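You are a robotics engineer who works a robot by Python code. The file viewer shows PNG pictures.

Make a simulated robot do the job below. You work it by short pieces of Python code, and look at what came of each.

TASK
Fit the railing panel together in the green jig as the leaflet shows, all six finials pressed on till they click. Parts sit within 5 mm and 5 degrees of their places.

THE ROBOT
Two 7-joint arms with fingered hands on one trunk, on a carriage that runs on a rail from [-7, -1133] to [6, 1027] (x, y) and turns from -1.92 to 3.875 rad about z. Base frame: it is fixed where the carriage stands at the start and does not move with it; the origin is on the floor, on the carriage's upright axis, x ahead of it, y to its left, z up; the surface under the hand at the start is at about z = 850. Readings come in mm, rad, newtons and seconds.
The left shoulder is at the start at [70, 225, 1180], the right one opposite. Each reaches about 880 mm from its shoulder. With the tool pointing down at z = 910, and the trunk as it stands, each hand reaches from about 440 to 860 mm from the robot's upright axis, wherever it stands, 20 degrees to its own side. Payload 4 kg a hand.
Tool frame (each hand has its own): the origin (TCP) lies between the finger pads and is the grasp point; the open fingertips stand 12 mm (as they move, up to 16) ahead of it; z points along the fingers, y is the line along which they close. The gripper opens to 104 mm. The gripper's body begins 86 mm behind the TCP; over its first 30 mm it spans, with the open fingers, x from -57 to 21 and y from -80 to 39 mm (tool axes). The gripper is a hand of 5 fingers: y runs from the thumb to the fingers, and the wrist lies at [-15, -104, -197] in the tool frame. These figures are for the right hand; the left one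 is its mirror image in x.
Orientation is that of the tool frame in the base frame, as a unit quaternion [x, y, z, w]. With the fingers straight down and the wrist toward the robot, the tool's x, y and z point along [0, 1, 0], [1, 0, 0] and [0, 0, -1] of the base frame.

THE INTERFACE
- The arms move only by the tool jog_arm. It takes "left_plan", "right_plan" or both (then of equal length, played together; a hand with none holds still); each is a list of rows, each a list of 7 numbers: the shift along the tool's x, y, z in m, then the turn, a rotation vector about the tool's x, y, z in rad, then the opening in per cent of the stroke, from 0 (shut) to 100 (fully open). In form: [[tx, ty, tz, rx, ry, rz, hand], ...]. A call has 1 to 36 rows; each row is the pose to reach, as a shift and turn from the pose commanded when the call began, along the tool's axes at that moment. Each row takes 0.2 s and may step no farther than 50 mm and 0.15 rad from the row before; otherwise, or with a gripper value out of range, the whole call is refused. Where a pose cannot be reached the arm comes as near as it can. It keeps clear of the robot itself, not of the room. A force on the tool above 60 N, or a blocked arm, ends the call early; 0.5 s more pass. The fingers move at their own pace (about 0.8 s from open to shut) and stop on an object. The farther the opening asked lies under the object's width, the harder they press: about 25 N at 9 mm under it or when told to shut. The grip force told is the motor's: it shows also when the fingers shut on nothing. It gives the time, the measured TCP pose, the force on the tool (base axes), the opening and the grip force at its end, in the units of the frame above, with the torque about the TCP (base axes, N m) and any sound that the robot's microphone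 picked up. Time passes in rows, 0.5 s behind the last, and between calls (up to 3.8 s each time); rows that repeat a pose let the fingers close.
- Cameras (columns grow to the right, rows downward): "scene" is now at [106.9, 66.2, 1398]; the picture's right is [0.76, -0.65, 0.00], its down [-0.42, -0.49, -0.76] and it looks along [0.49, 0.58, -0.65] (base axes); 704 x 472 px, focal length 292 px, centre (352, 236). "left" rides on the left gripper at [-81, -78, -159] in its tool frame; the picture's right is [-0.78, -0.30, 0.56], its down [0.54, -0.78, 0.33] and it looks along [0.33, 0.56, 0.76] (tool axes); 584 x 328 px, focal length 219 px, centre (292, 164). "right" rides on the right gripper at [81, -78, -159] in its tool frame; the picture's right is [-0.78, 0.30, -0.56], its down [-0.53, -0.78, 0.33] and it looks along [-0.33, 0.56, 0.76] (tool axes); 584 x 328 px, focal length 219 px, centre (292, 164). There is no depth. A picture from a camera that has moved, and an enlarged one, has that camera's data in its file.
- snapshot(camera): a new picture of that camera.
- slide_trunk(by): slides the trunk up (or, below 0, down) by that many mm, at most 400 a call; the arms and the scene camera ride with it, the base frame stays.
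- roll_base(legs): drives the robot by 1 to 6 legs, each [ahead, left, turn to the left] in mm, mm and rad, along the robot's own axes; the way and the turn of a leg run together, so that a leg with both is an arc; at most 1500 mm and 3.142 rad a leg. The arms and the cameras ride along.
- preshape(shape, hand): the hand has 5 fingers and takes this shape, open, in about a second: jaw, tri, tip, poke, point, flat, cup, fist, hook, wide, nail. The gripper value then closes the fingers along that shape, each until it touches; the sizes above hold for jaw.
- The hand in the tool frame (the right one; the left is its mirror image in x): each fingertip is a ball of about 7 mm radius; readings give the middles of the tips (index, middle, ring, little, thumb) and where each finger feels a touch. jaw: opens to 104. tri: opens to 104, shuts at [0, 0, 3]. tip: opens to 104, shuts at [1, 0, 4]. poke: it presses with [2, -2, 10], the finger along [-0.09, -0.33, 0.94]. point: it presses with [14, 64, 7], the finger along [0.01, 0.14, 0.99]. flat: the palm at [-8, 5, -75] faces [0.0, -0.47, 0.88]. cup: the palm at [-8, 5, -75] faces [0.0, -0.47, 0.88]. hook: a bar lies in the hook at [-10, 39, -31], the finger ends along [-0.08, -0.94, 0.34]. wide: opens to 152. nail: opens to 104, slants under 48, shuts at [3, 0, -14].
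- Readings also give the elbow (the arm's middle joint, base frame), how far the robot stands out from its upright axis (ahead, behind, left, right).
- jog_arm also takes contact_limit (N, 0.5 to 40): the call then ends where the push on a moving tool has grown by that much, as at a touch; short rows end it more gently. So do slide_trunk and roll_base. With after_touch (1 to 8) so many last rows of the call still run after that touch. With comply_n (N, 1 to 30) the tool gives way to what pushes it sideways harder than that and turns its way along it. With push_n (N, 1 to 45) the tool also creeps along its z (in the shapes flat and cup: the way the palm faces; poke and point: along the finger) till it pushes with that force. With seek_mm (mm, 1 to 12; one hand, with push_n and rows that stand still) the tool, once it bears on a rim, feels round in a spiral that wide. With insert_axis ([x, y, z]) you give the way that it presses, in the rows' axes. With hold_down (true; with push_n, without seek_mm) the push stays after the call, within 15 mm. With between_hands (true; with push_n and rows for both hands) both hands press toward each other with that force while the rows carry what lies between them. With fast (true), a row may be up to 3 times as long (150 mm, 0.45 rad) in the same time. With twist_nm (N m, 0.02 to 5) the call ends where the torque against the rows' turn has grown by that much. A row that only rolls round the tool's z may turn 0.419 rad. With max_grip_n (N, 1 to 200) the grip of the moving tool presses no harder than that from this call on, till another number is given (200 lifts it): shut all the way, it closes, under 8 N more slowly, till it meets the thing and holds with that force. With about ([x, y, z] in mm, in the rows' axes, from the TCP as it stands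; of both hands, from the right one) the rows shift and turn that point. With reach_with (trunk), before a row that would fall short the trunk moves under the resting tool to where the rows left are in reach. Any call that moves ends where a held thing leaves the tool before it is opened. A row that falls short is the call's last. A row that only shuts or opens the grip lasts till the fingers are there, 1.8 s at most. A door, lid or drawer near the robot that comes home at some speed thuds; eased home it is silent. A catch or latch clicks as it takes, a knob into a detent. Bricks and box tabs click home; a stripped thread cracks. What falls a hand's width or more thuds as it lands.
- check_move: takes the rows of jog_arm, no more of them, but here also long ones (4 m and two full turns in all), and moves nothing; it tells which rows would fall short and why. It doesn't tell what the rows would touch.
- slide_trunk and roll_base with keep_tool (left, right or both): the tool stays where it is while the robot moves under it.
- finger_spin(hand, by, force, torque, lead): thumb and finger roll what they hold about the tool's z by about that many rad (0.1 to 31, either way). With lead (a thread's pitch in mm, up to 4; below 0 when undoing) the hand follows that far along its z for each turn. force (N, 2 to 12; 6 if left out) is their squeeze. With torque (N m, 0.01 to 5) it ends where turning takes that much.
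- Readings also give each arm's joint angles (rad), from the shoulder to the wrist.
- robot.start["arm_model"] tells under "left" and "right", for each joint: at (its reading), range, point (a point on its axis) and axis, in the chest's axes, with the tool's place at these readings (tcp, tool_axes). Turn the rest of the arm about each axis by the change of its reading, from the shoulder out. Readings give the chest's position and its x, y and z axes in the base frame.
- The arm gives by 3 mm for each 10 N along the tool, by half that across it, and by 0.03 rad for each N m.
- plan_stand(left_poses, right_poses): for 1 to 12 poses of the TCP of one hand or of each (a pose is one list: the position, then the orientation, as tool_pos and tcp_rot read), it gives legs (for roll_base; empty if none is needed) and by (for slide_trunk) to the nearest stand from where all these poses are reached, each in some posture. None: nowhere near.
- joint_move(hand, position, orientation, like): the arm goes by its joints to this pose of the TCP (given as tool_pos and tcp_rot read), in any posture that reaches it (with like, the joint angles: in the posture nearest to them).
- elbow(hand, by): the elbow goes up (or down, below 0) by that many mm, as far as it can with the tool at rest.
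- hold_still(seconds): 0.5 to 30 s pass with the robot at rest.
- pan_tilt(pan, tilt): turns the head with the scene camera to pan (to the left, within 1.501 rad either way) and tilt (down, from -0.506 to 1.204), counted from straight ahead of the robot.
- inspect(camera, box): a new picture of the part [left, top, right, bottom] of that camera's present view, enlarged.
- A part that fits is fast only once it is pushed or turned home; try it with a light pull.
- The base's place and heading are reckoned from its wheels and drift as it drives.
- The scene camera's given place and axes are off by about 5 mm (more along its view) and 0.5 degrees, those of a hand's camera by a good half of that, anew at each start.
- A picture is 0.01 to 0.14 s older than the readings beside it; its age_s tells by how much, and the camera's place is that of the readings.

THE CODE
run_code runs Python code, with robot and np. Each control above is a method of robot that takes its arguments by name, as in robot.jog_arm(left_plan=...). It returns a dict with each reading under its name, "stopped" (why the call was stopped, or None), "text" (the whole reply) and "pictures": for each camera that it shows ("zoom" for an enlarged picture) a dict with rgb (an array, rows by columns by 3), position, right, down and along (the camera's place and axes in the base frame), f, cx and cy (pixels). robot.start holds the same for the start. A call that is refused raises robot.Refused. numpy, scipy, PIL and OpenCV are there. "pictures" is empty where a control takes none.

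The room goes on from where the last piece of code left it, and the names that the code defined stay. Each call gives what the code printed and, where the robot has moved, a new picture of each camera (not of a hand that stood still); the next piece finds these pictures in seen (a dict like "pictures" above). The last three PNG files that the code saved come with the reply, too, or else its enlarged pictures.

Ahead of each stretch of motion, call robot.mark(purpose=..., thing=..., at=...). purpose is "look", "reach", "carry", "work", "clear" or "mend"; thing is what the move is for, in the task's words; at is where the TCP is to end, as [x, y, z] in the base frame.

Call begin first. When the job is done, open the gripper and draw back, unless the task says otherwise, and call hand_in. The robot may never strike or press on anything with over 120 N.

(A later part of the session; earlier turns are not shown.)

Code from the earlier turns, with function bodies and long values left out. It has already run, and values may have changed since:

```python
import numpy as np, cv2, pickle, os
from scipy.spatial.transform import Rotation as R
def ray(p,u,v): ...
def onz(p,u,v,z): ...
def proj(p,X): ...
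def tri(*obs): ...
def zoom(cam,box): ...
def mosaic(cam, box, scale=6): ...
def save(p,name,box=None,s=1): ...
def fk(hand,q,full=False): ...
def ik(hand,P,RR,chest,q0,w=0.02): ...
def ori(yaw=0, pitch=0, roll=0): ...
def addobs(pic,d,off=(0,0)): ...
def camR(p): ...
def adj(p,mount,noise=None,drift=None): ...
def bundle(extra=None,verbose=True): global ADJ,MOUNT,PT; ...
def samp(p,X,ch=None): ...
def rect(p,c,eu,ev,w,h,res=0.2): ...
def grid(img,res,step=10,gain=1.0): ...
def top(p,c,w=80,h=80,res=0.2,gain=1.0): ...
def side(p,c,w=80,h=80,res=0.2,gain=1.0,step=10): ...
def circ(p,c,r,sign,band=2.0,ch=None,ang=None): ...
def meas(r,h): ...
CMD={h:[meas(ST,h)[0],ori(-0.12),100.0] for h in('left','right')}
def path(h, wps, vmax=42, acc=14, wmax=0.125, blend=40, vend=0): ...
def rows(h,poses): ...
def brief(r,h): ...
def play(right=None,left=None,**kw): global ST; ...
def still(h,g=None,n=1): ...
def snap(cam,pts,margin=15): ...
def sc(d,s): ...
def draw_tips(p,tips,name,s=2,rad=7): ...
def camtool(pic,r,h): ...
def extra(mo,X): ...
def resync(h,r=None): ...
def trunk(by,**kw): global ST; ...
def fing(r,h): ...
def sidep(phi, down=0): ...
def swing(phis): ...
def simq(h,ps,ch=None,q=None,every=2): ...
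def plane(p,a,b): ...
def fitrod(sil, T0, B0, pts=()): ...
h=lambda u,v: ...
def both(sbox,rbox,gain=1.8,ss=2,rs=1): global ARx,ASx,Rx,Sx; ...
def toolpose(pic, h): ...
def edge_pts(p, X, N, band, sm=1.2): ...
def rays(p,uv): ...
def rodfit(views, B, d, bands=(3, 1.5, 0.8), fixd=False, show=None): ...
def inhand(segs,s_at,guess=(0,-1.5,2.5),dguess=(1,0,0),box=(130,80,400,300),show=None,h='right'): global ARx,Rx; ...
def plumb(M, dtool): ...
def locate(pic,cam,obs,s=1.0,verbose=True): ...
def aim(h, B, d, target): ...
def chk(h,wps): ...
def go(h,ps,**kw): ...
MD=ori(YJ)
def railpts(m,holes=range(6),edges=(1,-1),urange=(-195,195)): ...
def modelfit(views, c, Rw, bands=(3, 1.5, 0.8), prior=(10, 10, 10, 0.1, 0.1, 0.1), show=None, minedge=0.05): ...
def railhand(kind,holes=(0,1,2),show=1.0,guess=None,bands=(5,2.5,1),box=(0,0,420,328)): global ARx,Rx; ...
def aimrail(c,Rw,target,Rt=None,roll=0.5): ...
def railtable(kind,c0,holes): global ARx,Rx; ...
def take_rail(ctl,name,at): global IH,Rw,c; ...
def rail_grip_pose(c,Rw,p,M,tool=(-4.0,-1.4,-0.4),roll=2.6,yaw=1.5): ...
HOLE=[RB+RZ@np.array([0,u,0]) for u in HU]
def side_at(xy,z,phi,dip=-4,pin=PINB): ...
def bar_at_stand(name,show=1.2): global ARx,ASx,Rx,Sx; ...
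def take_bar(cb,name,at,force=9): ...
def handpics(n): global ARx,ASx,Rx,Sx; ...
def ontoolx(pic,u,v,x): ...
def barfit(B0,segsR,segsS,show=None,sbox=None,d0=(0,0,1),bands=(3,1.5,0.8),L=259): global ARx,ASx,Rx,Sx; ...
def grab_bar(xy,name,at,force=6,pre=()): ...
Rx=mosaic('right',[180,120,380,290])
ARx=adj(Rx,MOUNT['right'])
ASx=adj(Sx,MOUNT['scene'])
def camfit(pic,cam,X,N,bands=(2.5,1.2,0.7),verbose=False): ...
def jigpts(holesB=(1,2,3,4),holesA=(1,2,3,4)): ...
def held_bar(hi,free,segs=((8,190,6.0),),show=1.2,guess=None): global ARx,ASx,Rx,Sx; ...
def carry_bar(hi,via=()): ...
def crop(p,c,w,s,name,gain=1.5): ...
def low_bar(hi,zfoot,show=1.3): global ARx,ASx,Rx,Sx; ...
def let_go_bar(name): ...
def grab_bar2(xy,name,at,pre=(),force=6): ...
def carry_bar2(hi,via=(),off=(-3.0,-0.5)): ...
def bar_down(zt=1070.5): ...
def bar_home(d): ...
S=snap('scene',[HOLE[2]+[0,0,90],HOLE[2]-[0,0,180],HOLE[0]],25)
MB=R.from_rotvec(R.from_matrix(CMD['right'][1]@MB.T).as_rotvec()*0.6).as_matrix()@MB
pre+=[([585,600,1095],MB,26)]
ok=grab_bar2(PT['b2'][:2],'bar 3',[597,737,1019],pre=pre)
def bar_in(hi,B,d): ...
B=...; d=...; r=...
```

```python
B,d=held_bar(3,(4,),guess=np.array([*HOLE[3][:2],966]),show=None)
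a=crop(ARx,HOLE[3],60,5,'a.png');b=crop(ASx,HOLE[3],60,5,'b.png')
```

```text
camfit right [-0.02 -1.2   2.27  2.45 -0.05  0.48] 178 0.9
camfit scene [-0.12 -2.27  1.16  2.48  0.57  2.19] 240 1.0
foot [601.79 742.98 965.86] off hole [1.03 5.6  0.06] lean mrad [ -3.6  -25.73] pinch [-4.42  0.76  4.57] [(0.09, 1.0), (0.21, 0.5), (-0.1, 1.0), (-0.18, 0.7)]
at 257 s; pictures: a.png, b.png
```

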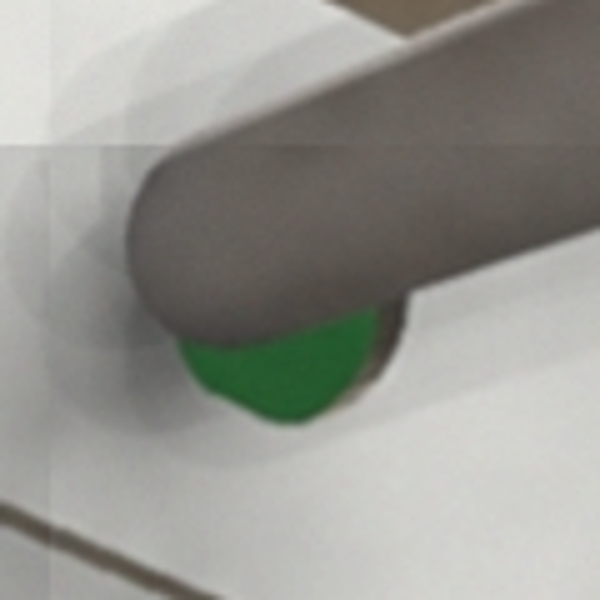

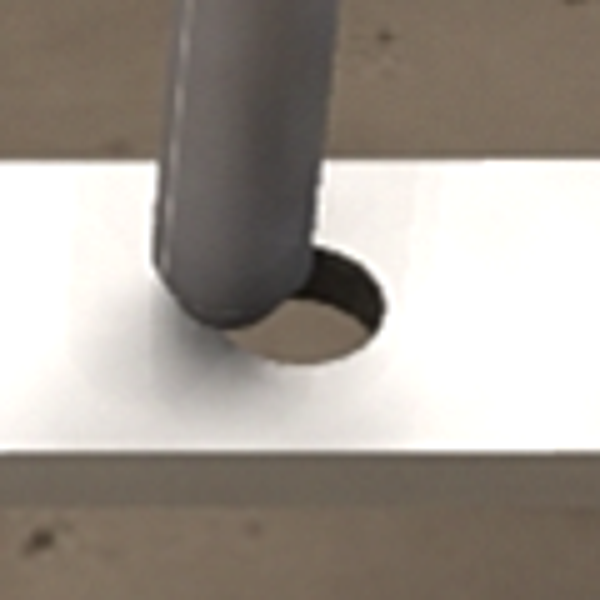

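```python
def bar_aim(hi,B,d,z=968.0,k=1.0,lift=True):
    p0,M0=CMD['right'][:2]
    p1,M1=aim('right',B,d,[*HOLE[hi][:2],z])
    rv=R.from_matrix(M1@M0.T).as_rotvec()*k;dz=p1[2]-p0[2];dp=(p1-p0)*k;dp[2]=0
    ps=([(p0+[0,0,dz],M0,0)] if lift else [])+[(p0+dp*t+[0,0,dz],R.from_rotvec(rv*t).as_matrix()@M0,0) for t in (0.15,0.5,0.85,1)]
    r=go('right',ps);fing(r,'right');return r
robot.mark(purpose='carry',thing='bar 3',at=[600,740,1018])
r=bar_aim(3,B,d,968.0,k=0.8)
B,d=held_bar(3,(4,),guess=np.array([*HOLE[3][:2],968]),show=None)
a=crop(ARx,HOLE[3],60,5,'a.png');b=crop(ASx,HOLE[3],60,5,'b.png')
```

```text
right t 257.7 pos [ 599.6  742.1 1194.9] err [-0.93  1.91 -0.15] rot err mrad [ 0.83  0.07 -1.88] F [0.1, -0.8, -3.0] T [-0.01, 0.0, -0.01] w 2.3 grip 5.9 stop None
    {'right_touch': [[3.5, 1.5, 2.3], [-5.6, 2.4, 3.7], None, None, [-2.2, -8.1, 3.0]], "right joints allow a turn about the tool's z of": [1.92, -2.443]}
   tips [[7.7, 4.1, 3.9], [-8.5, 5.0, 4.3], [-24.7, -4.3, -65.9], [-37.2, -5.1, -71.7], [-0.8, -12.8, 3.3]] touch [[3.5, 1.5, 2.3], [-5.6, 2.4, 3.7], None, None, [-2.2, -8.1, 3.0]] meanF None
camfit right [-0.03  0.16  3.17  3.41  0.    2.73] 172 0.9
camfit scene [-0.11 -2.62  1.06  2.81  0.51  2.37] 240 1.0
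foot [598.92 738.66 968.01] off hole [-1.85  1.28  2.21] lean mrad [ 6.68 -4.81] pinch [-2.13  0.28  2.22] [(0.1, 1.0), (0.1, 0.8), (-0.09, 1.0), (-0.11, 0.6)]
at 258 s; pictures: scene, a.png, b.png
```

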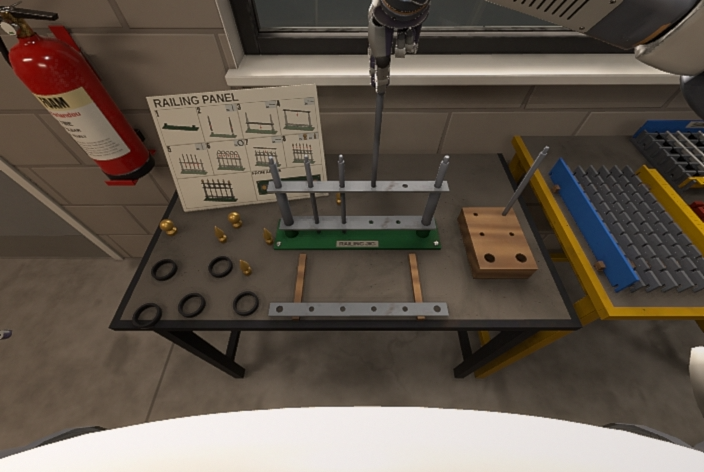

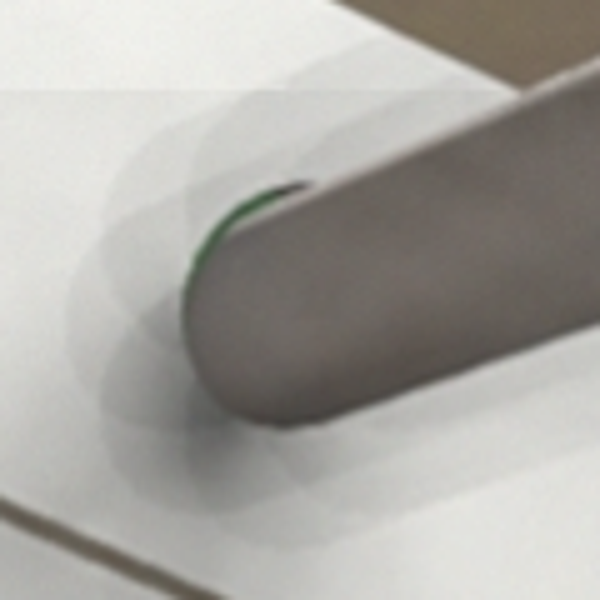

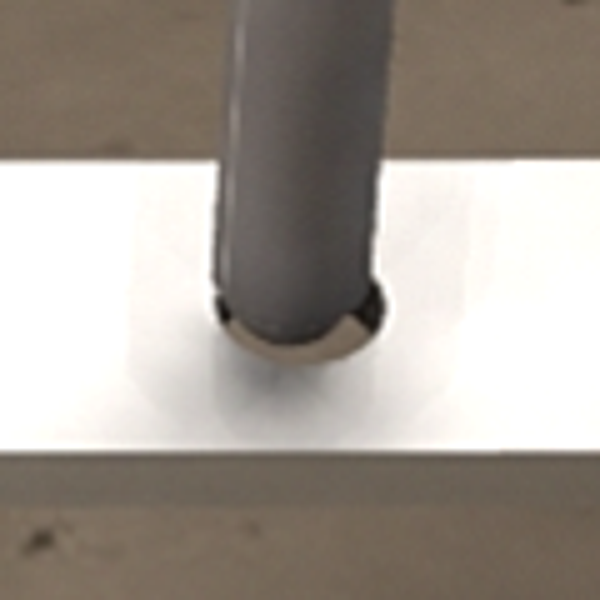

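```python
p0,M0=CMD['right'][:2]
a=p0+[1.2,-1.0,0]
r=go('right',[(p0+[0.7,-0.6,-0.2],M0,0)]+[(a-[0,0,z],M0,0) for z in (0.7,2,4,6.5,10,14,18)],contact_limit=3);fing(r,'right')
if not r['stopped']:
    CMD['right'][0]=CMD['right'][0];p0=CMD['right'][0]
    r=go('right',path('right',[([p0[0]-0.9,p0[1]+0.6,1069],M0,0,18)],acc=8));B,d=low_bar(3,842.)
```

```text
right t 259.7 pos [ 600.2  739.5 1176.6] err [-1.53  0.31 -0.45] rot err mrad [-0.63 -1.37 -0.5 ] F [0.6, -0.6, -2.0] T [0.02, -0.01, 0.0] w 2.3 grip 6.1 stop None
    {'right_touch': [[3.8, 0.8, 3.8], [-4.8, 1.5, 3.8], None, None, [-1.9, -7.0, 3.3]], "right joints allow a turn about the tool's z of": [2.094, -2.618]}
   tips [[7.7, 4.1, 3.9], [-8.5, 5.0, 4.3], [-24.7, -4.3, -65.9], [-37.2, -5.1, -71.7], [0.1, -12.7, 3.1]] touch [[3.8, 0.8, 3.8], [-4.8, 1.5, 3.8], None, None, [-1.9, -7.0, 3.3]] meanF None
right t 261.6 pos [ 599.7  740.9 1069.5] err [-1.13  1.11  0.5 ] rot err mrad [-0.63 -1.37 -0.5 ] F [-0.1, -0.2, -2.1] T [0.0, 0.01, 0.03] w 2.3 grip 5.9 stop None
    {'right_touch': [[4.2, 1.0, 4.2], [-4.4, 1.6, 3.4], None, None, [-1.0, -8.1, 3.0]], "right joints allow a turn about the tool's z of": [2.269, -3.491]}
camfit right [0.29 0.93 1.21 4.42 1.54 1.33] 267 0.97
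camfit scene [-0.41 -3.67  1.21  3.75  0.48  3.72] 264 1.0
foot off [-0.02 -0.8  -0.  ] at mid rail [-0.36  0.24 -0.  ] lean [-2.73  8.43] [(-0.03, 1.0), (-0.37, 0.2), (0.03, 1.0), (0.08, 0.7), (-0.07, 1.0), (-0.13, 0.8), (-0.08, 1.0), (-0.11, 0.9)]
at 262 s; pictures: scene, right, fit0.png, fit1.png
```

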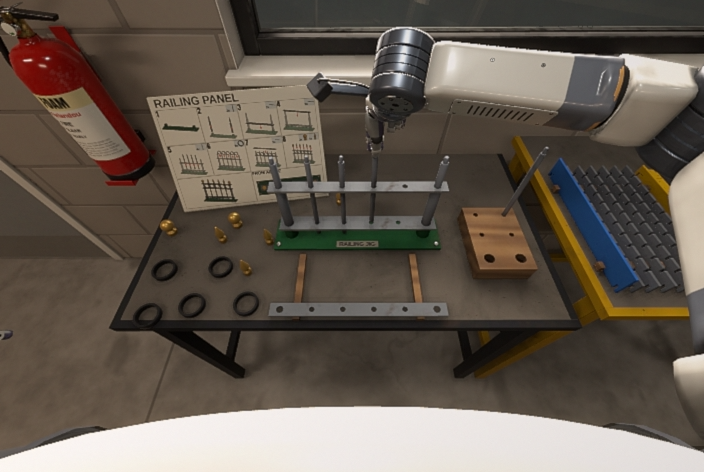

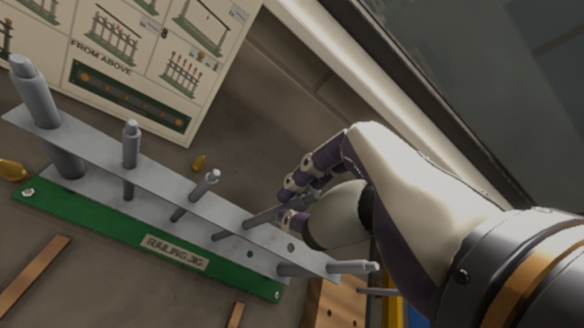

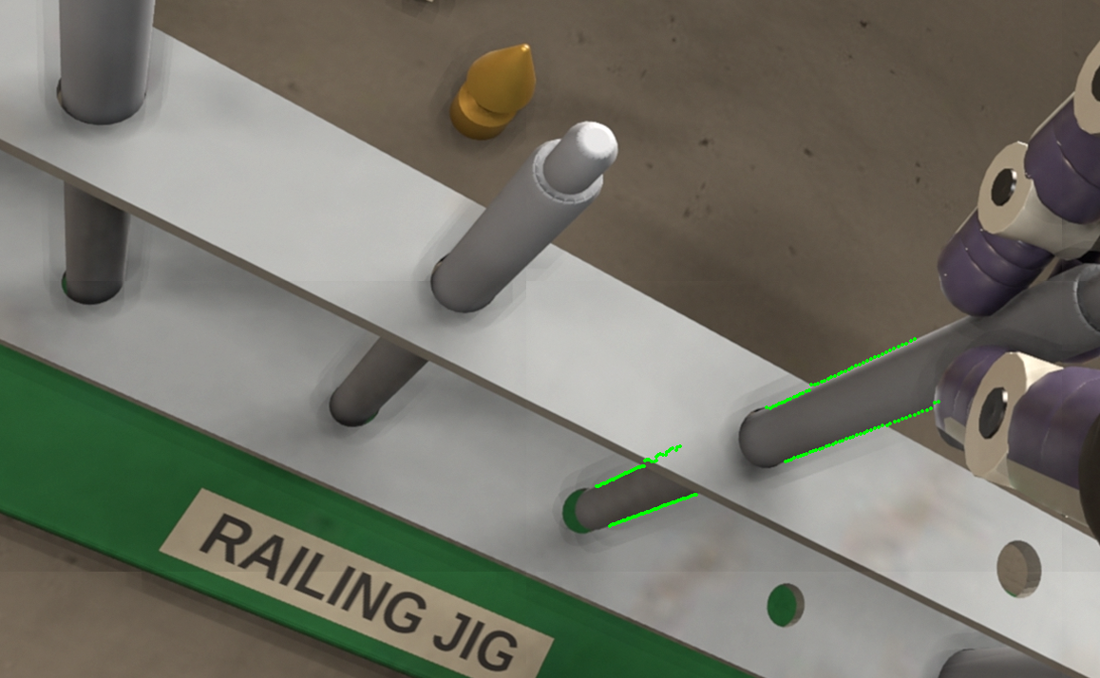

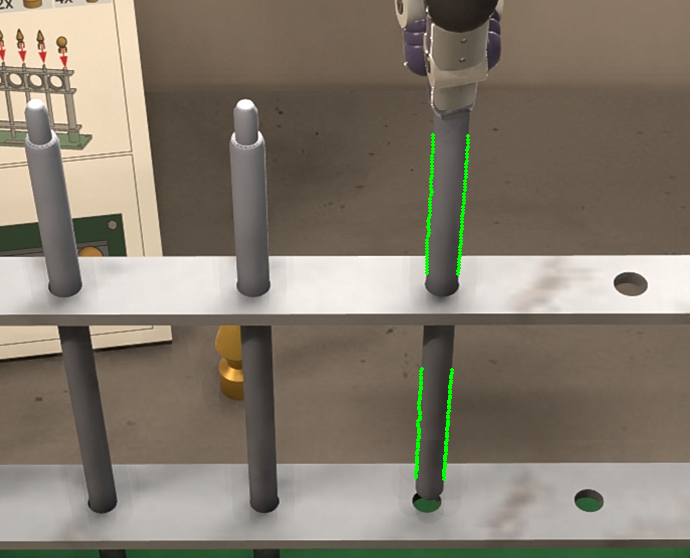

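```python
r=bar_home(d)
S=snap('scene',[HOLE[3]+[0,0,90],HOLE[3]-[0,0,180],HOLE[1]],25);save(S,'a.png')
```

```text
right t 265.3 pos [ 600.6  739.4 1016.5] err [-0.46  0.32  1.5 ] rot err mrad [ 0.79  0.04 -0.47] F [0.0, -0.6, -0.8] T [0.01, -0.01, 0.0] w 4.0 grip 6.1 stop stopped in row 15 (right hand): the force on the tool changed by as much as was asked; the commanded pose now lies on the row's line, as far along as the tool got
    {'right_touch': [[3.6, 0.2, 4.2], [-4.3, 1.9, 2.7], None, None, [-1.0, -7.9, 3.2]], "right joints allow a turn about the tool's z of": [2.094, -3.665], 'stopped in row 15 (right hand)': "the force on the tool changed by as much as was asked; the commanded pose now lies on the row's line, as far along as the tool got"}
   tips [[9.1, 4.7, 4.7], [-9.0, 5.7, 4.4], [-24.7, -4.3, -65.9], [-37.2, -5.1, -71.7], [-0.4, -12.8, 2.6]] touch [[3.6, 0.2, 4.2], [-4.3, 1.9, 2.7], None, None, [-1.0, -7.9, 3.2]] meanF None
at 265 s; pictures: scene, right, a.png
```

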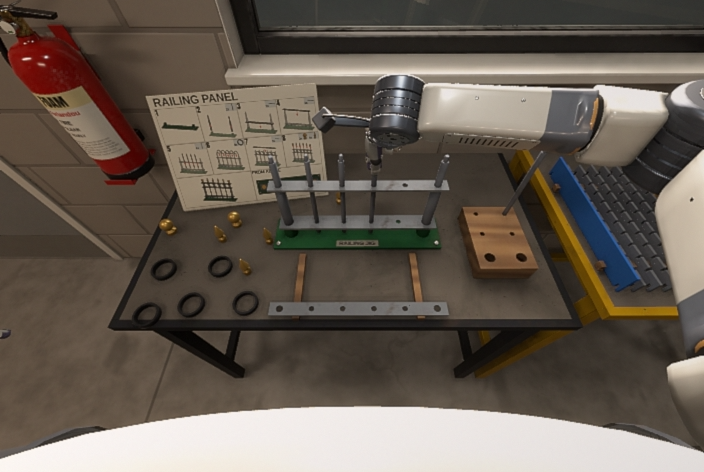

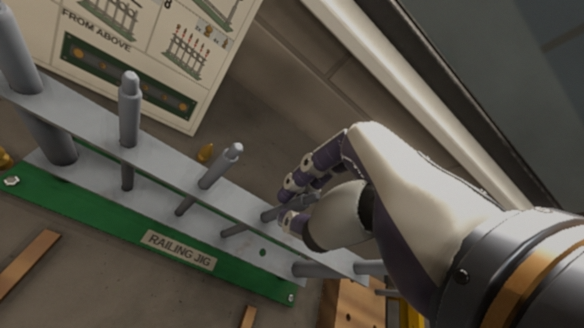

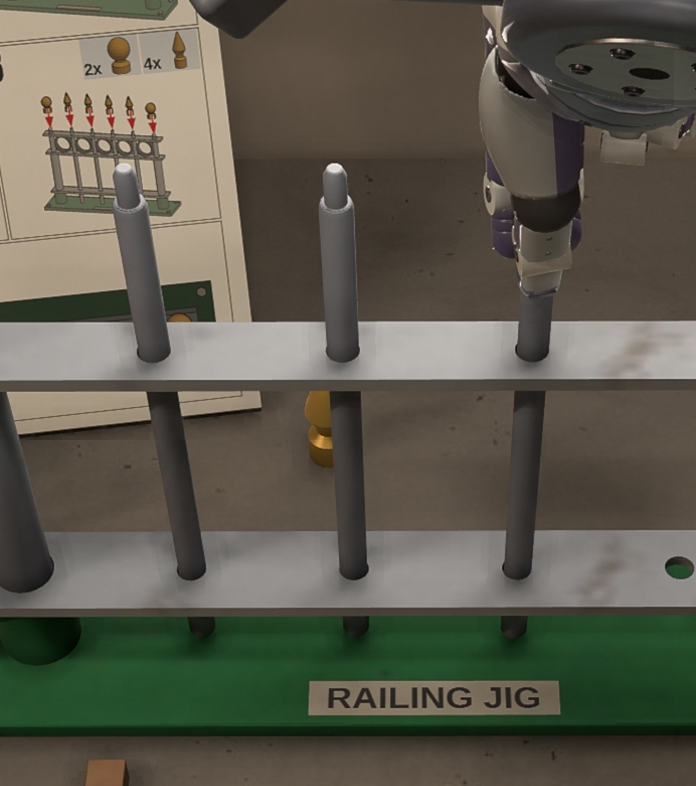

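```python
pb=np.array([629.05,381.0,785])
S=snap('scene',[pb+[0,0,40],pb+[0,0,262]],20);Rr=snap('right',[pb+[0,0,40],pb+[0,0,262]],20)
AS=adj(S,MOUNT['scene']);AR=adj(Rr,MOUNT['right'])
b_,d_,info=rodfit([(AS,[(50,215,6.)]),(AR,[(50,170,6.)])],pb,[0,0,1],bands=(4,2,1),show=1.3)
print(b_+d_*224,d_*1e3,info)
```

```text
[ 625.33  384.53 1008.98] [ -8.89   8.71 999.92] [(6.0, 1, 110, 0.05, 0.8), (6.0, -1, 110, 0.05, 0.7), (6.0, 1, 80, 0.05, 0.7), (6.0, -1, 80, 0.12, 0.4)]
at 265 s; pictures: fit0.png, fit1.png
```

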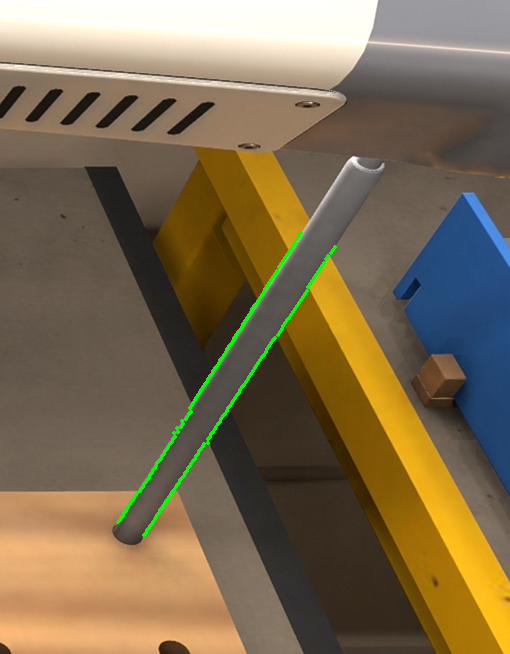

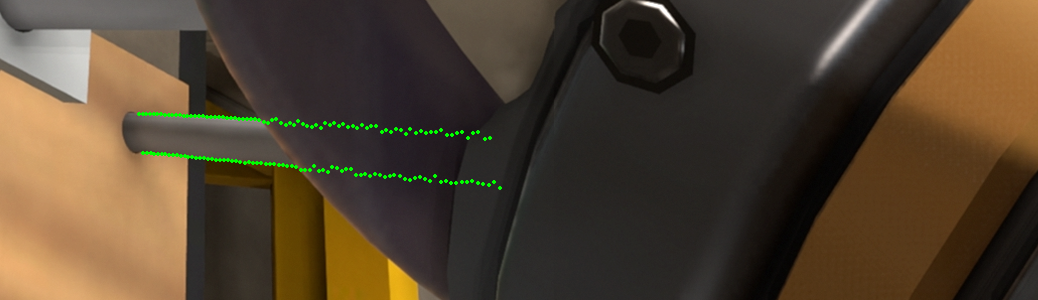

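```python
pre=let_go_bar('bar 3')
pre+=[([608,590,1095],MB,26)]
ok=grab_bar2(PT['b4'][:2]+[0,-0.5],'bar 4',[597,667,1018],pre=pre)
if ok:
    p0=CMD['right'][0];h=HOLE[4]+[-2.0,0,0]
    W=[([p0[0],p0[1],p0[2]+27],MB,0,20,12),([572,475,1160],MB,0),([553,575,1208],MB,0),([h[0]-22,h[1]-16,1209],MB,0),([h[0],h[1],1199],MB,0,9)]
    r=go('right',path('right',W,vmax=38,acc=6,blend=45));fing(r,'right')
    B,d=held_bar(4,(4,))
```

```text
right t 266.9 pos [ 600.5  739.4 1016.5] err [-0.1  0.   0. ] rot err mrad [-1.42 -1.41 -0.03] F [-0.3, 0.3, -1.0] T [0.01, 0.04, -0.02] w 28.4 grip 0.1 stop None
    {'right_mean force': [0.14, 0.07, -0.3], "right joints allow a turn about the tool's z of": [2.094, -3.665]}
right t 271.0 pos [ 625.5  381.6 1014.3] err [0.45 0.56 1.3 ] rot err mrad [-5.4  -0.82  1.01] F [-0.2, 0.3, -0.5] T [-0.02, -0.02, -0.01] w 25.4 grip 0.1 stop None
    {"right joints allow a turn about the tool's z of": [2.967, -2.094]}
right t 273.0 pos [ 625.3  381.1 1013.8] err [0.25 0.06 0.8 ] rot err mrad [-5.4  -0.82  1.01] F [0.1, 0.6, 0.5] T [-0.02, 0.01, 0.02] w 2.3 grip 5.1 stop None
    {'right_mean force': [-0.13, -0.08, 0.21], 'right_touch': [[5.1, 7.3, 3.6], [-2.8, 3.9, 2.8], None, None, [0.9, -2.7, 3.6]], "right joints allow a turn about the tool's z of": [2.967, -2.094]}
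   tips [[8.6, 11.0, 4.1], [-9.0, 6.4, 3.0], [-24.5, -6.9, -61.2], [-36.2, -6.9, -66.9], [-0.1, -8.9, 3.2]] touch [[5.1, 7.3, 3.6], [-2.8, 3.9, 2.8], None, None, [0.9, -2.7, 3.6]] meanF [-0.13, -0.08, 0.21]
right t 274.2 pos [ 626.3  379.8 1042.2] err [ 1.25 -1.24  1.2 ] rot err mrad [-5.4  -0.82  1.01] F [0.6, 0.0, -2.3] T [-0.01, 0.04, 0.01] w 3.4 grip 6.7 stop None
    {'right_touch': [[6.2, 8.4, 3.0], [-3.0, 3.4, 2.4], None, None, [2.3, -2.7, 3.5]], "right joints allow a turn about the tool's z of": [2.793, -2.094]}
   tips [[9.4, 12.6, 4.1], [-9.0, 6.4, 3.0], [-25.6, -4.1, -65.4], [-37.1, -5.0, -70.2], [-0.1, -8.9, 3.2]] touch [[6.2, 8.4, 3.0], [-3.0, 3.4, 2.4], None, None, [2.3, -2.7, 3.5]] meanF None
right t 278.8 pos [ 597.   668.2 1199.6] err [-1.3   0.95  0.6 ] rot err mrad [-6.81  0.6   0.98] F [-0.4, 0.1, -2.8] T [-0.01, -0.02, 0.01] w 2.8 grip 5.7 stop None
    {'right_touch': [[5.3, 8.0, 3.9], [-3.3, 3.4, 2.6], None, None, [1.4, -3.0, 2.9]], "right joints allow a turn about the tool's z of": [2.269, -2.443]}
   tips [[7.1, 12.5, 3.8], [-9.0, 6.4, 3.0], [-24.9, -3.9, -65.5], [-37.1, -5.0, -70.2], [-0.1, -8.9, 3.2]] touch [[5.3, 8.0, 3.9], [-3.3, 3.4, 2.6], None, None, [1.4, -3.0, 2.9]] meanF None
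camfit right [0.58 0.19 3.33 5.54 0.69 2.49] 171 0.9
camfit scene [-0.2  -0.5   0.94  0.81  0.37  0.4 ] 241 1.0
foot [596.93 666.19 972.33] off hole [-3.37 -1.07  6.53] lean mrad [18.14 14.96] pinch [3.3  3.86 4.08] [(0.02, 0.8), (0.01, 0.8), (-0.08, 1.0), (-0.2, 0.8)]
at 279 s; pictures: scene, right, fit0.png, fit1.png
```

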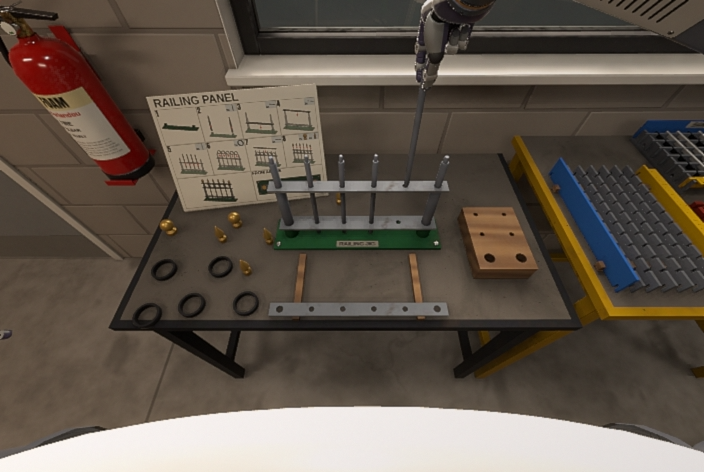

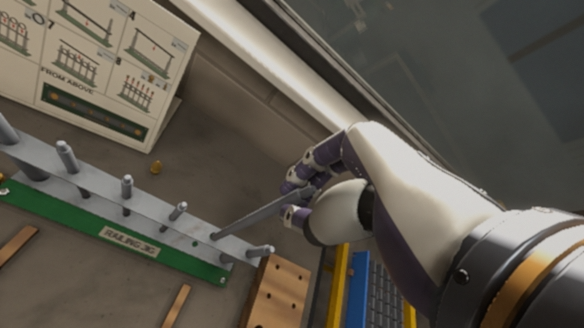

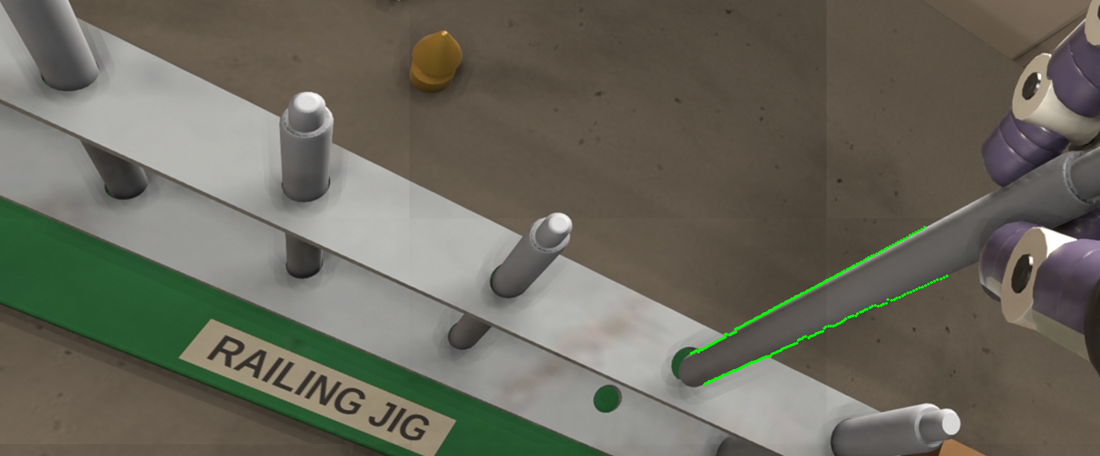

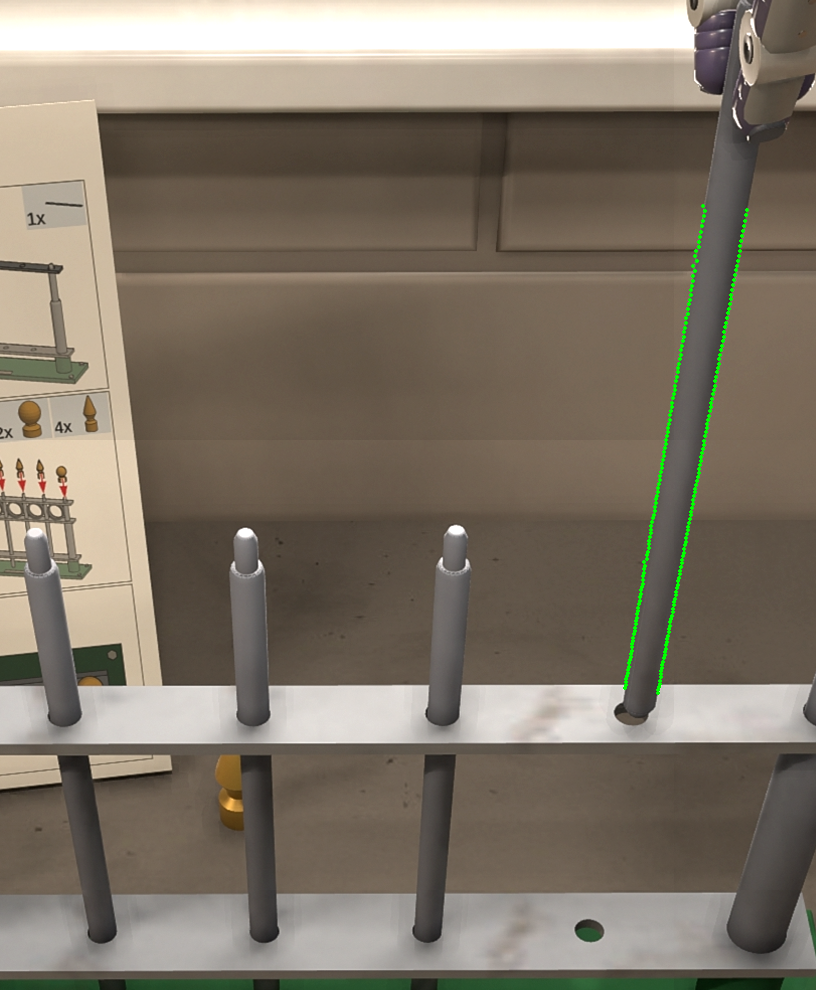

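```python
r=bar_aim(4,B,d,969.6,k=0.9,lift=False)
B,d=held_bar(4,(4,),guess=np.array([*HOLE[4][:2],968]),show=None)
a=crop(ARx,HOLE[4],60,5,'a.png');b=crop(ASx,HOLE[4],60,5,'b.png')
```

```text
right t 279.6 pos [ 597.   666.7 1195.8] err [-0.64  1.54 -0.45] rot err mrad [-1.94 -1.58 -0.06] F [0.7, 0.2, -2.1] T [0.0, -0.03, 0.01] w 2.8 grip 6.4 stop None
    {'right_touch': [[5.3, 7.7, 4.7], [-3.3, 4.5, 3.6], None, None, [0.9, -2.4, 3.2]], "right joints allow a turn about the tool's z of": [2.269, -2.618]}
   tips [[7.1, 12.5, 3.8], [-9.0, 6.4, 3.0], [-24.9, -3.9, -65.5], [-37.1, -5.0, -70.2], [-0.1, -8.9, 3.2]] touch [[5.3, 7.7, 4.7], [-3.3, 4.5, 3.6], None, None, [0.9, -2.4, 3.2]] meanF None
camfit right [ 0.78 -0.8   0.22  2.01  4.08  0.8 ] 163 0.85
camfit scene [-0.12 -0.12  0.88  0.54  0.34  0.25] 240 0.98
foot [595.4  665.89 968.03] off hole [-4.9  -1.36  2.23] lean mrad [28.71  5.08] pinch [1.87 2.96 5.64] [(0.01, 0.7), (0.0, 0.8), (-0.09, 1.0), (-0.2, 0.8)]
at 280 s; pictures: scene, right, a.png, b.png
```

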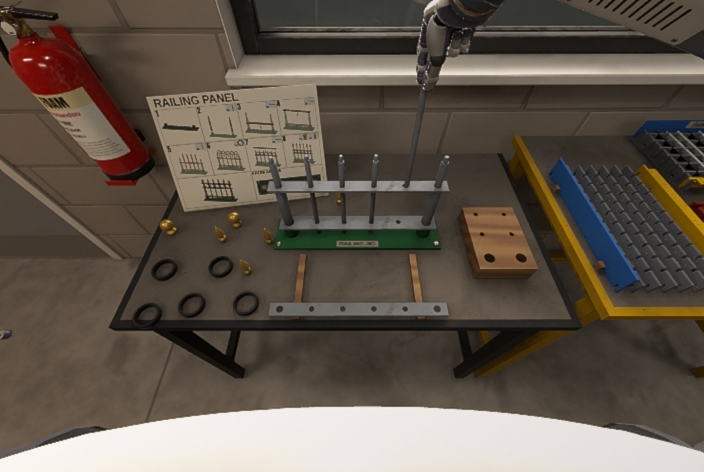

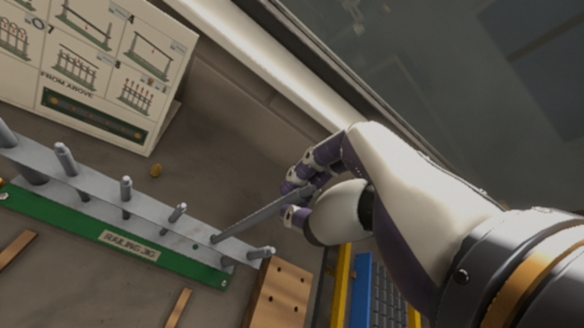

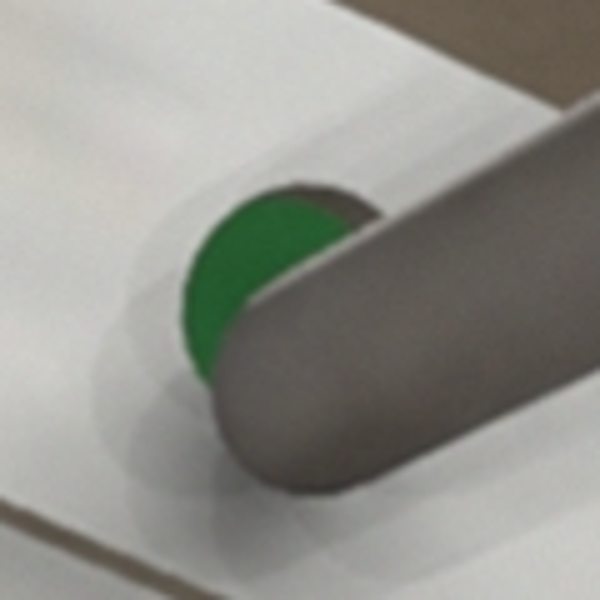

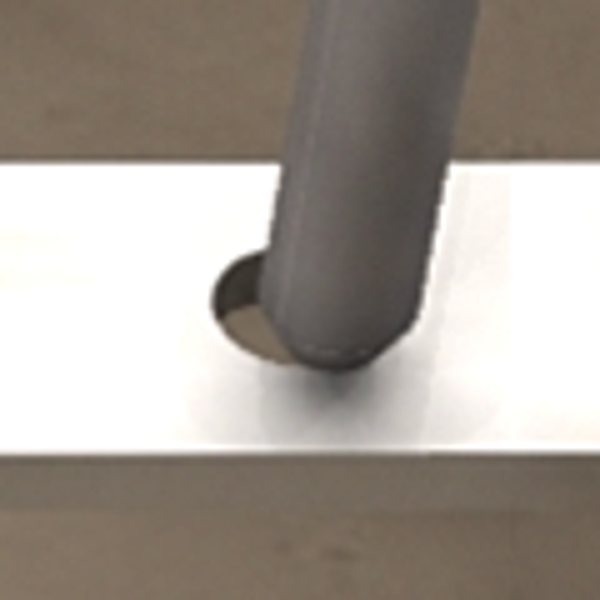

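```python
B,d=held_bar(4,(4,),guess=B,show=None)
a=crop(ARx,HOLE[4],60,5,'a.png');b=crop(ASx,HOLE[4],60,5,'b.png')
p,M=toolpose(Rx,'right');print(M.T@d)
G=snap('right',[p+M@np.array([0,0,20]),p+M@np.array([0,0,-35])],22);save(G,'c.png')
```

```text
camfit right [ 0.72 -0.62  0.39  1.72  4.02  0.72] 164 0.84
camfit scene [-0.1  -0.09  0.91  0.5   0.38  0.26] 238 0.98
foot [595.38 665.92 968.03] off hole [-4.92 -1.33  2.23] lean mrad [29.2   4.95] pinch [1.88 3.04 5.65] [(0.01, 0.7), (0.01, 0.8), (-0.09, 1.0), (-0.2, 0.8)]
[ 0.02  0.09 -1.  ]
at 280 s; pictures: a.png, b.png, c.png
```

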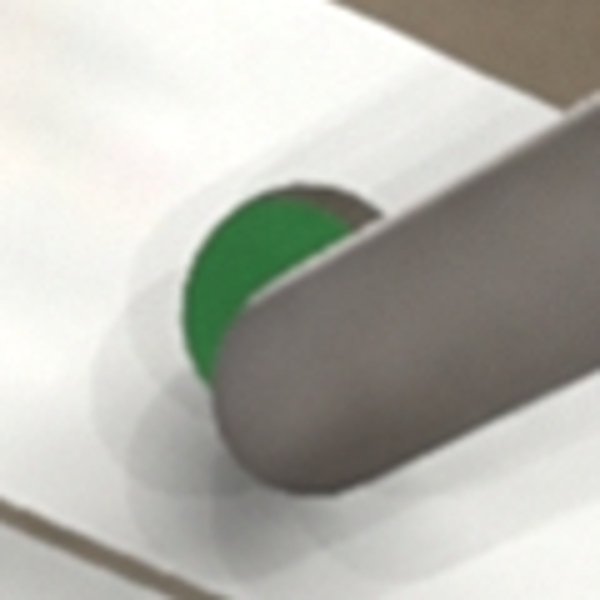

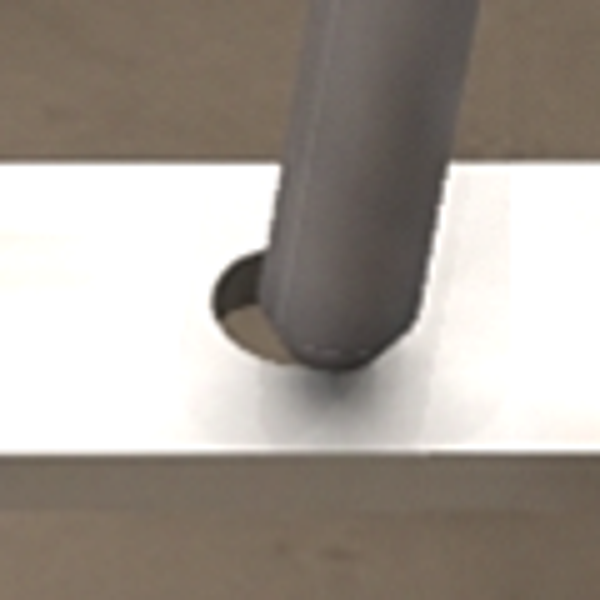

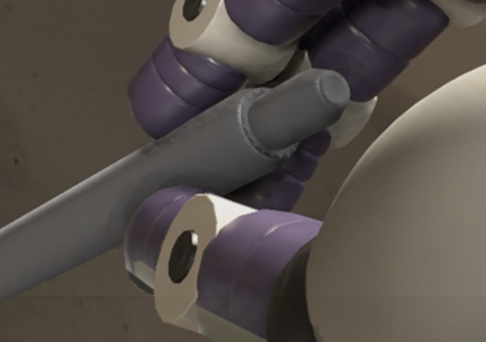

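```python
p0,M0=CMD['right'][:2]
a=p0+[4.3,1.3,0.5]
ps=[(p0+(a-p0)*t+[0,0,0.4],M0,0) for t in (0.12,0.45,0.8,1.0)]+[(a-[0,0,z],M0,0) for z in (0.5,1.8,3.8,6.5,10,14)]
r=go('right',ps,contact_limit=3);fing(r,'right')
if not r['stopped']:
    p0=CMD['right'][0]
    r=go('right',path('right',[([p0[0]-5.8,p0[1]-2.0,1150],M0,0,14,20),([p0[0]-5.8,p0[1]-2.0,1071],M0,0,18)],acc=8));B,d=low_bar(4,842.)
```

```text
right t 281.9 pos [ 602.6  665.4 1194.2] err [ 0.66 -1.06 11.45] rot err mrad [-2.03 -1.6   2.77] F [-0.2, -1.0, -0.5] T [0.01, -0.01, 0.01] w 3.4 grip 5.9 stop stopped in row 9 (right hand): the force on the tool changed by as much as was asked; the commanded pose now lies on the row's line, as far along as the tool got
    {'right_touch': [[5.2, 7.6, 4.3], [-3.0, 4.6, 2.2], None, None, [0.8, -2.3, 2.6]], "right joints allow a turn about the tool's z of": [2.269, -2.443], 'stopped in row 9 (right hand)': "the force on the tool changed by as much as was asked; the commanded pose now lies on the row's line, as far along as the tool got"}
   tips [[8.2, 11.2, 4.5], [-8.8, 6.3, 4.0], [-24.9, -3.9, -65.5], [-37.1, -5.0, -70.2], [-0.1, -8.9, 3.2]] touch [[5.2, 7.6, 4.3], [-3.0, 4.6, 2.2], None, None, [0.8, -2.3, 2.6]] meanF None
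at 282 s; pictures: scene, right
```

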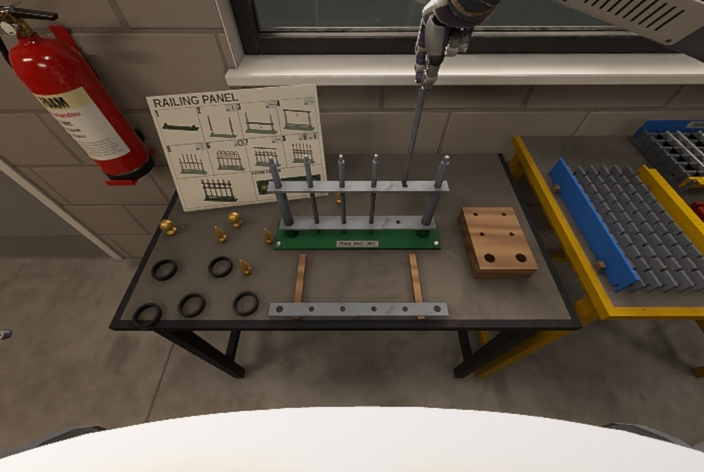

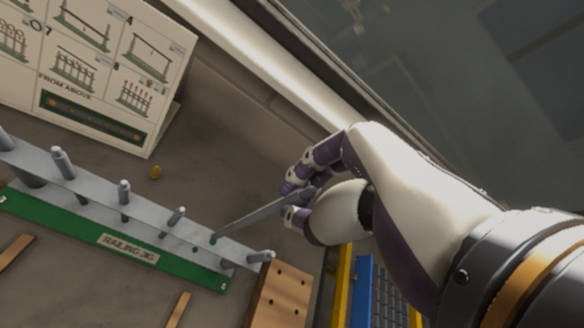

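```python
B,d=held_bar(4,(4,),guess=np.array([*HOLE[4][:2],965.8]),show=None)
a=crop(ARx,HOLE[4],60,5,'a.png');b=crop(ASx,HOLE[4],60,5,'b.png')
p,M=toolpose(Rx,'right');print(M.T@d)
```

```text
camfit right [ 0.43 -1.38  1.34  3.78  0.42 -0.01] 167 0.88
camfit scene [-0.12 -2.86  0.94  3.06  0.47  2.65] 249 1.0
foot [607.05 669.82 965.62] off hole [ 6.75  2.57 -0.18] lean mrad [  2.36 -14.67] pinch [-0.47  4.88  8.15] [(0.03, 0.8), (0.01, 0.9), (-0.01, 1.0), (-0.29, 0.8)]
[ 0.    0.07 -1.  ]
at 282 s; pictures: a.png, b.png
```

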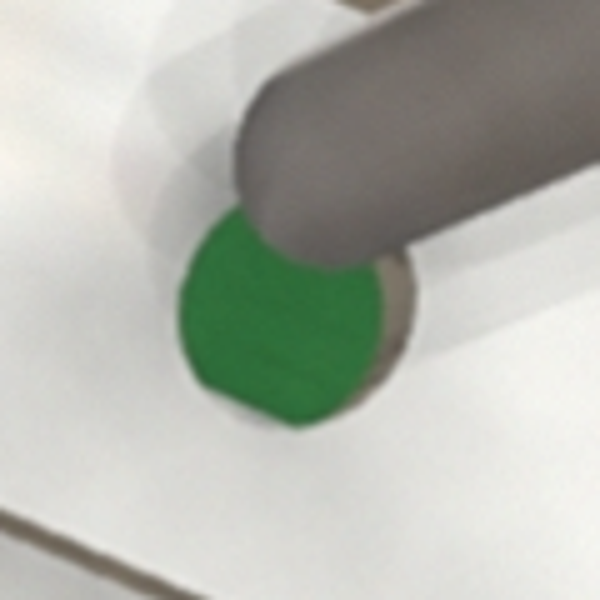

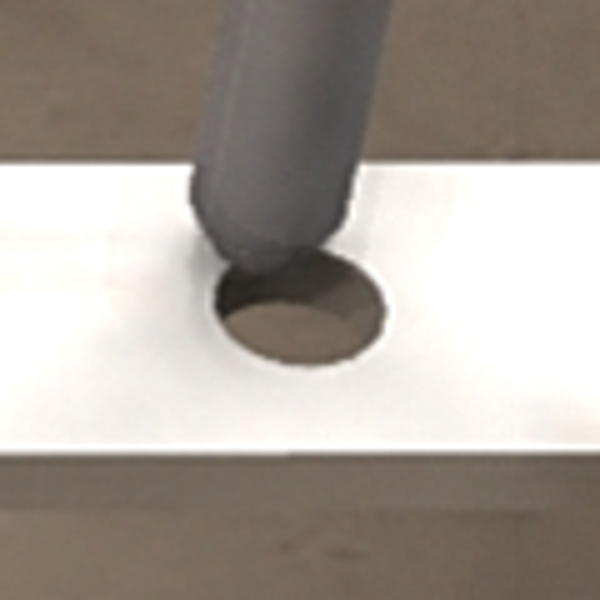

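```python
p0,M0=CMD['right'][:2]
a=p0+[-6.3,-1.0,4.0]
ps=[(p0+[0,0,2.5],M0,0)]+[(p0+(a-p0)*[t,t,1],M0,0) for t in (0.12,0.4,0.72,0.93,1.0)]
r=go('right',ps);fing(r,'right')
B,d=held_bar(4,(4,),guess=np.array([*HOLE[4][:2],968.5]),show=None)
a=crop(ARx,HOLE[4],60,5,'a.png');b=crop(ASx,HOLE[4],60,5,'b.png')
p,M=toolpose(Rx,'right');print(M.T@d)
```

```text
right t 283.4 pos [ 596.7  665.1 1199.4] err [0.4 0.7 1.2] rot err mrad [ 1.44 -1.36 -1.37] F [-0.3, 1.2, -2.4] T [-0.04, 0.06, -0.03] w 3.0 grip 6.3 stop None
    {'right_touch': [[5.6, 6.6, 3.6], [-3.1, 5.3, 4.7], None, None, [0.8, -4.0, 3.3]], "right joints allow a turn about the tool's z of": [2.269, -2.618]}
   tips [[8.2, 11.2, 4.5], [-8.8, 6.3, 4.0], [-24.9, -3.9, -65.5], [-37.1, -5.0, -70.2], [-0.1, -8.9, 3.2]] touch [[5.6, 6.6, 3.6], [-3.1, 5.3, 4.7], None, None, [0.8, -4.0, 3.3]] meanF None
camfit right [ 1.8  -2.3   0.4   4.54  1.62  1.14] 164 0.9
camfit scene [-0.14 -2.42  1.    2.62  0.4   2.32] 242 1.0
foot [600.85 669.35 968.49] off hole [0.55 2.09 2.69] lean mrad [ -2.35 -16.53] pinch [0.14 4.72 7.39] [(-0.01, 0.6), (0.0, 0.8), (-0.01, 1.0), (-0.28, 0.7)]
[-0.    0.06 -1.  ]
at 283 s; pictures: scene, right, a.png, b.png
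```

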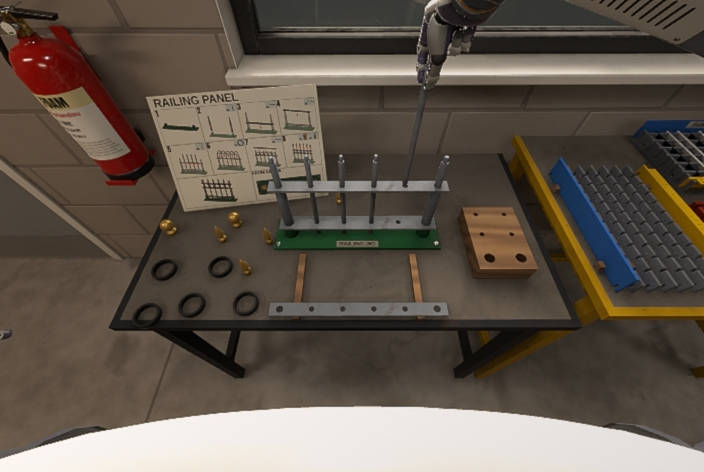

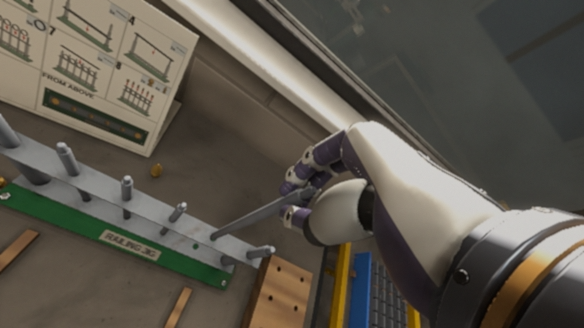

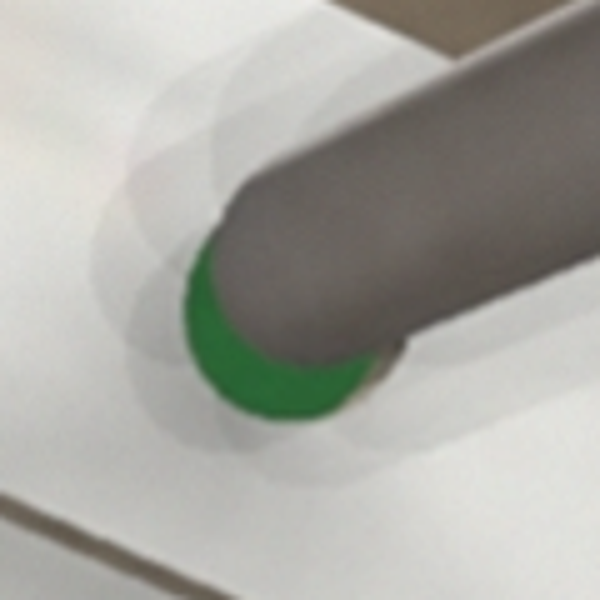

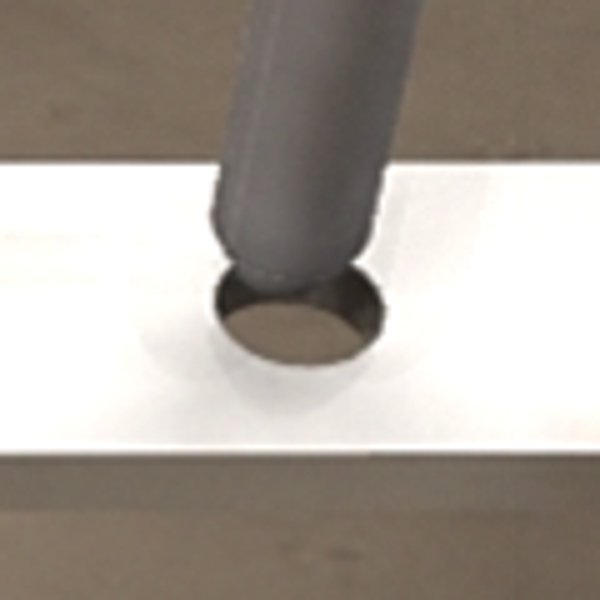

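```python
p0,M0=CMD['right'][:2]
a=p0+[-0.6,-1.8,0]
ps=[(p0+(a-p0)*0.5-[0,0,0.5],M0,0)]+[(a-[0,0,z],M0,0) for z in (1.5,3,5,7.5,10.5,14,18)]
r=go('right',ps,contact_limit=3);fing(r,'right')
if not r['stopped']:
    p0=CMD['right'][0];M1=R.from_rotvec([-0.012,0,0]).as_matrix()@M0
    r=go('right',path('right',[([p0[0]+0.4,p0[1]+3.4,1150],M1,0,14,20),([p0[0]+0.4,p0[1]+3.4,1071.5],M1,0,18)],acc=8));B,d=low_bar(4,842.)
```

```text
right t 285.4 pos [ 595.1  664.5 1181. ] err [-0.6  1.9  0.8] rot err mrad [ 1.45  1.46 -1.35] F [0.4, 0.6, -3.0] T [0.01, 0.03, 0.01] w 3.0 grip 6.1 stop None
    {'right_touch': [[6.4, 7.4, 4.3], [-2.8, 5.2, 3.8], None, None, [0.8, -3.7, 3.1]], "right joints allow a turn about the tool's z of": [2.443, -2.793]}
   tips [[8.2, 11.2, 4.5], [-8.8, 6.3, 4.0], [-24.9, -3.9, -65.5], [-37.1, -5.0, -70.2], [-0.1, -8.9, 3.2]] touch [[6.4, 7.4, 4.3], [-2.8, 5.2, 3.8], None, None, [0.8, -3.7, 3.1]] meanF None
right t 287.6 pos [ 595.3  668.  1072.2] err [-0.8  2.   0.7] rot err mrad [ 2.14 -1.33 -1.72] F [0.3, 0.0, -2.1] T [-0.02, -0.01, -0.02] w 3.0 grip 5.8 stop None
    {'right_touch': [[6.0, 7.0, 3.5], [-2.8, 5.6, 3.9], None, None, [1.2, -2.5, 2.9]], "right joints allow a turn about the tool's z of": [2.094, -3.665]}
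camfit right [ 0.1   2.03  1.37 -0.66  0.32 -3.08] 213 0.84
camfit scene [-0.03  0.21  0.72  0.26  0.3   0.05] 196 1.0
foot off [0.55 0.25 0.  ] at mid rail [-0.16  1.03 -0.  ] lean [-5.73  6.31] [(-0.03, 1.0), (-0.36, 0.1), (0.02, 1.0), (0.1, 0.7), (-0.1, 1.0), (-0.1, 1.0), (0.1, 1.0), (0.2, 0.9)]
at 288 s; pictures: scene, right, fit0.png, fit1.png
```

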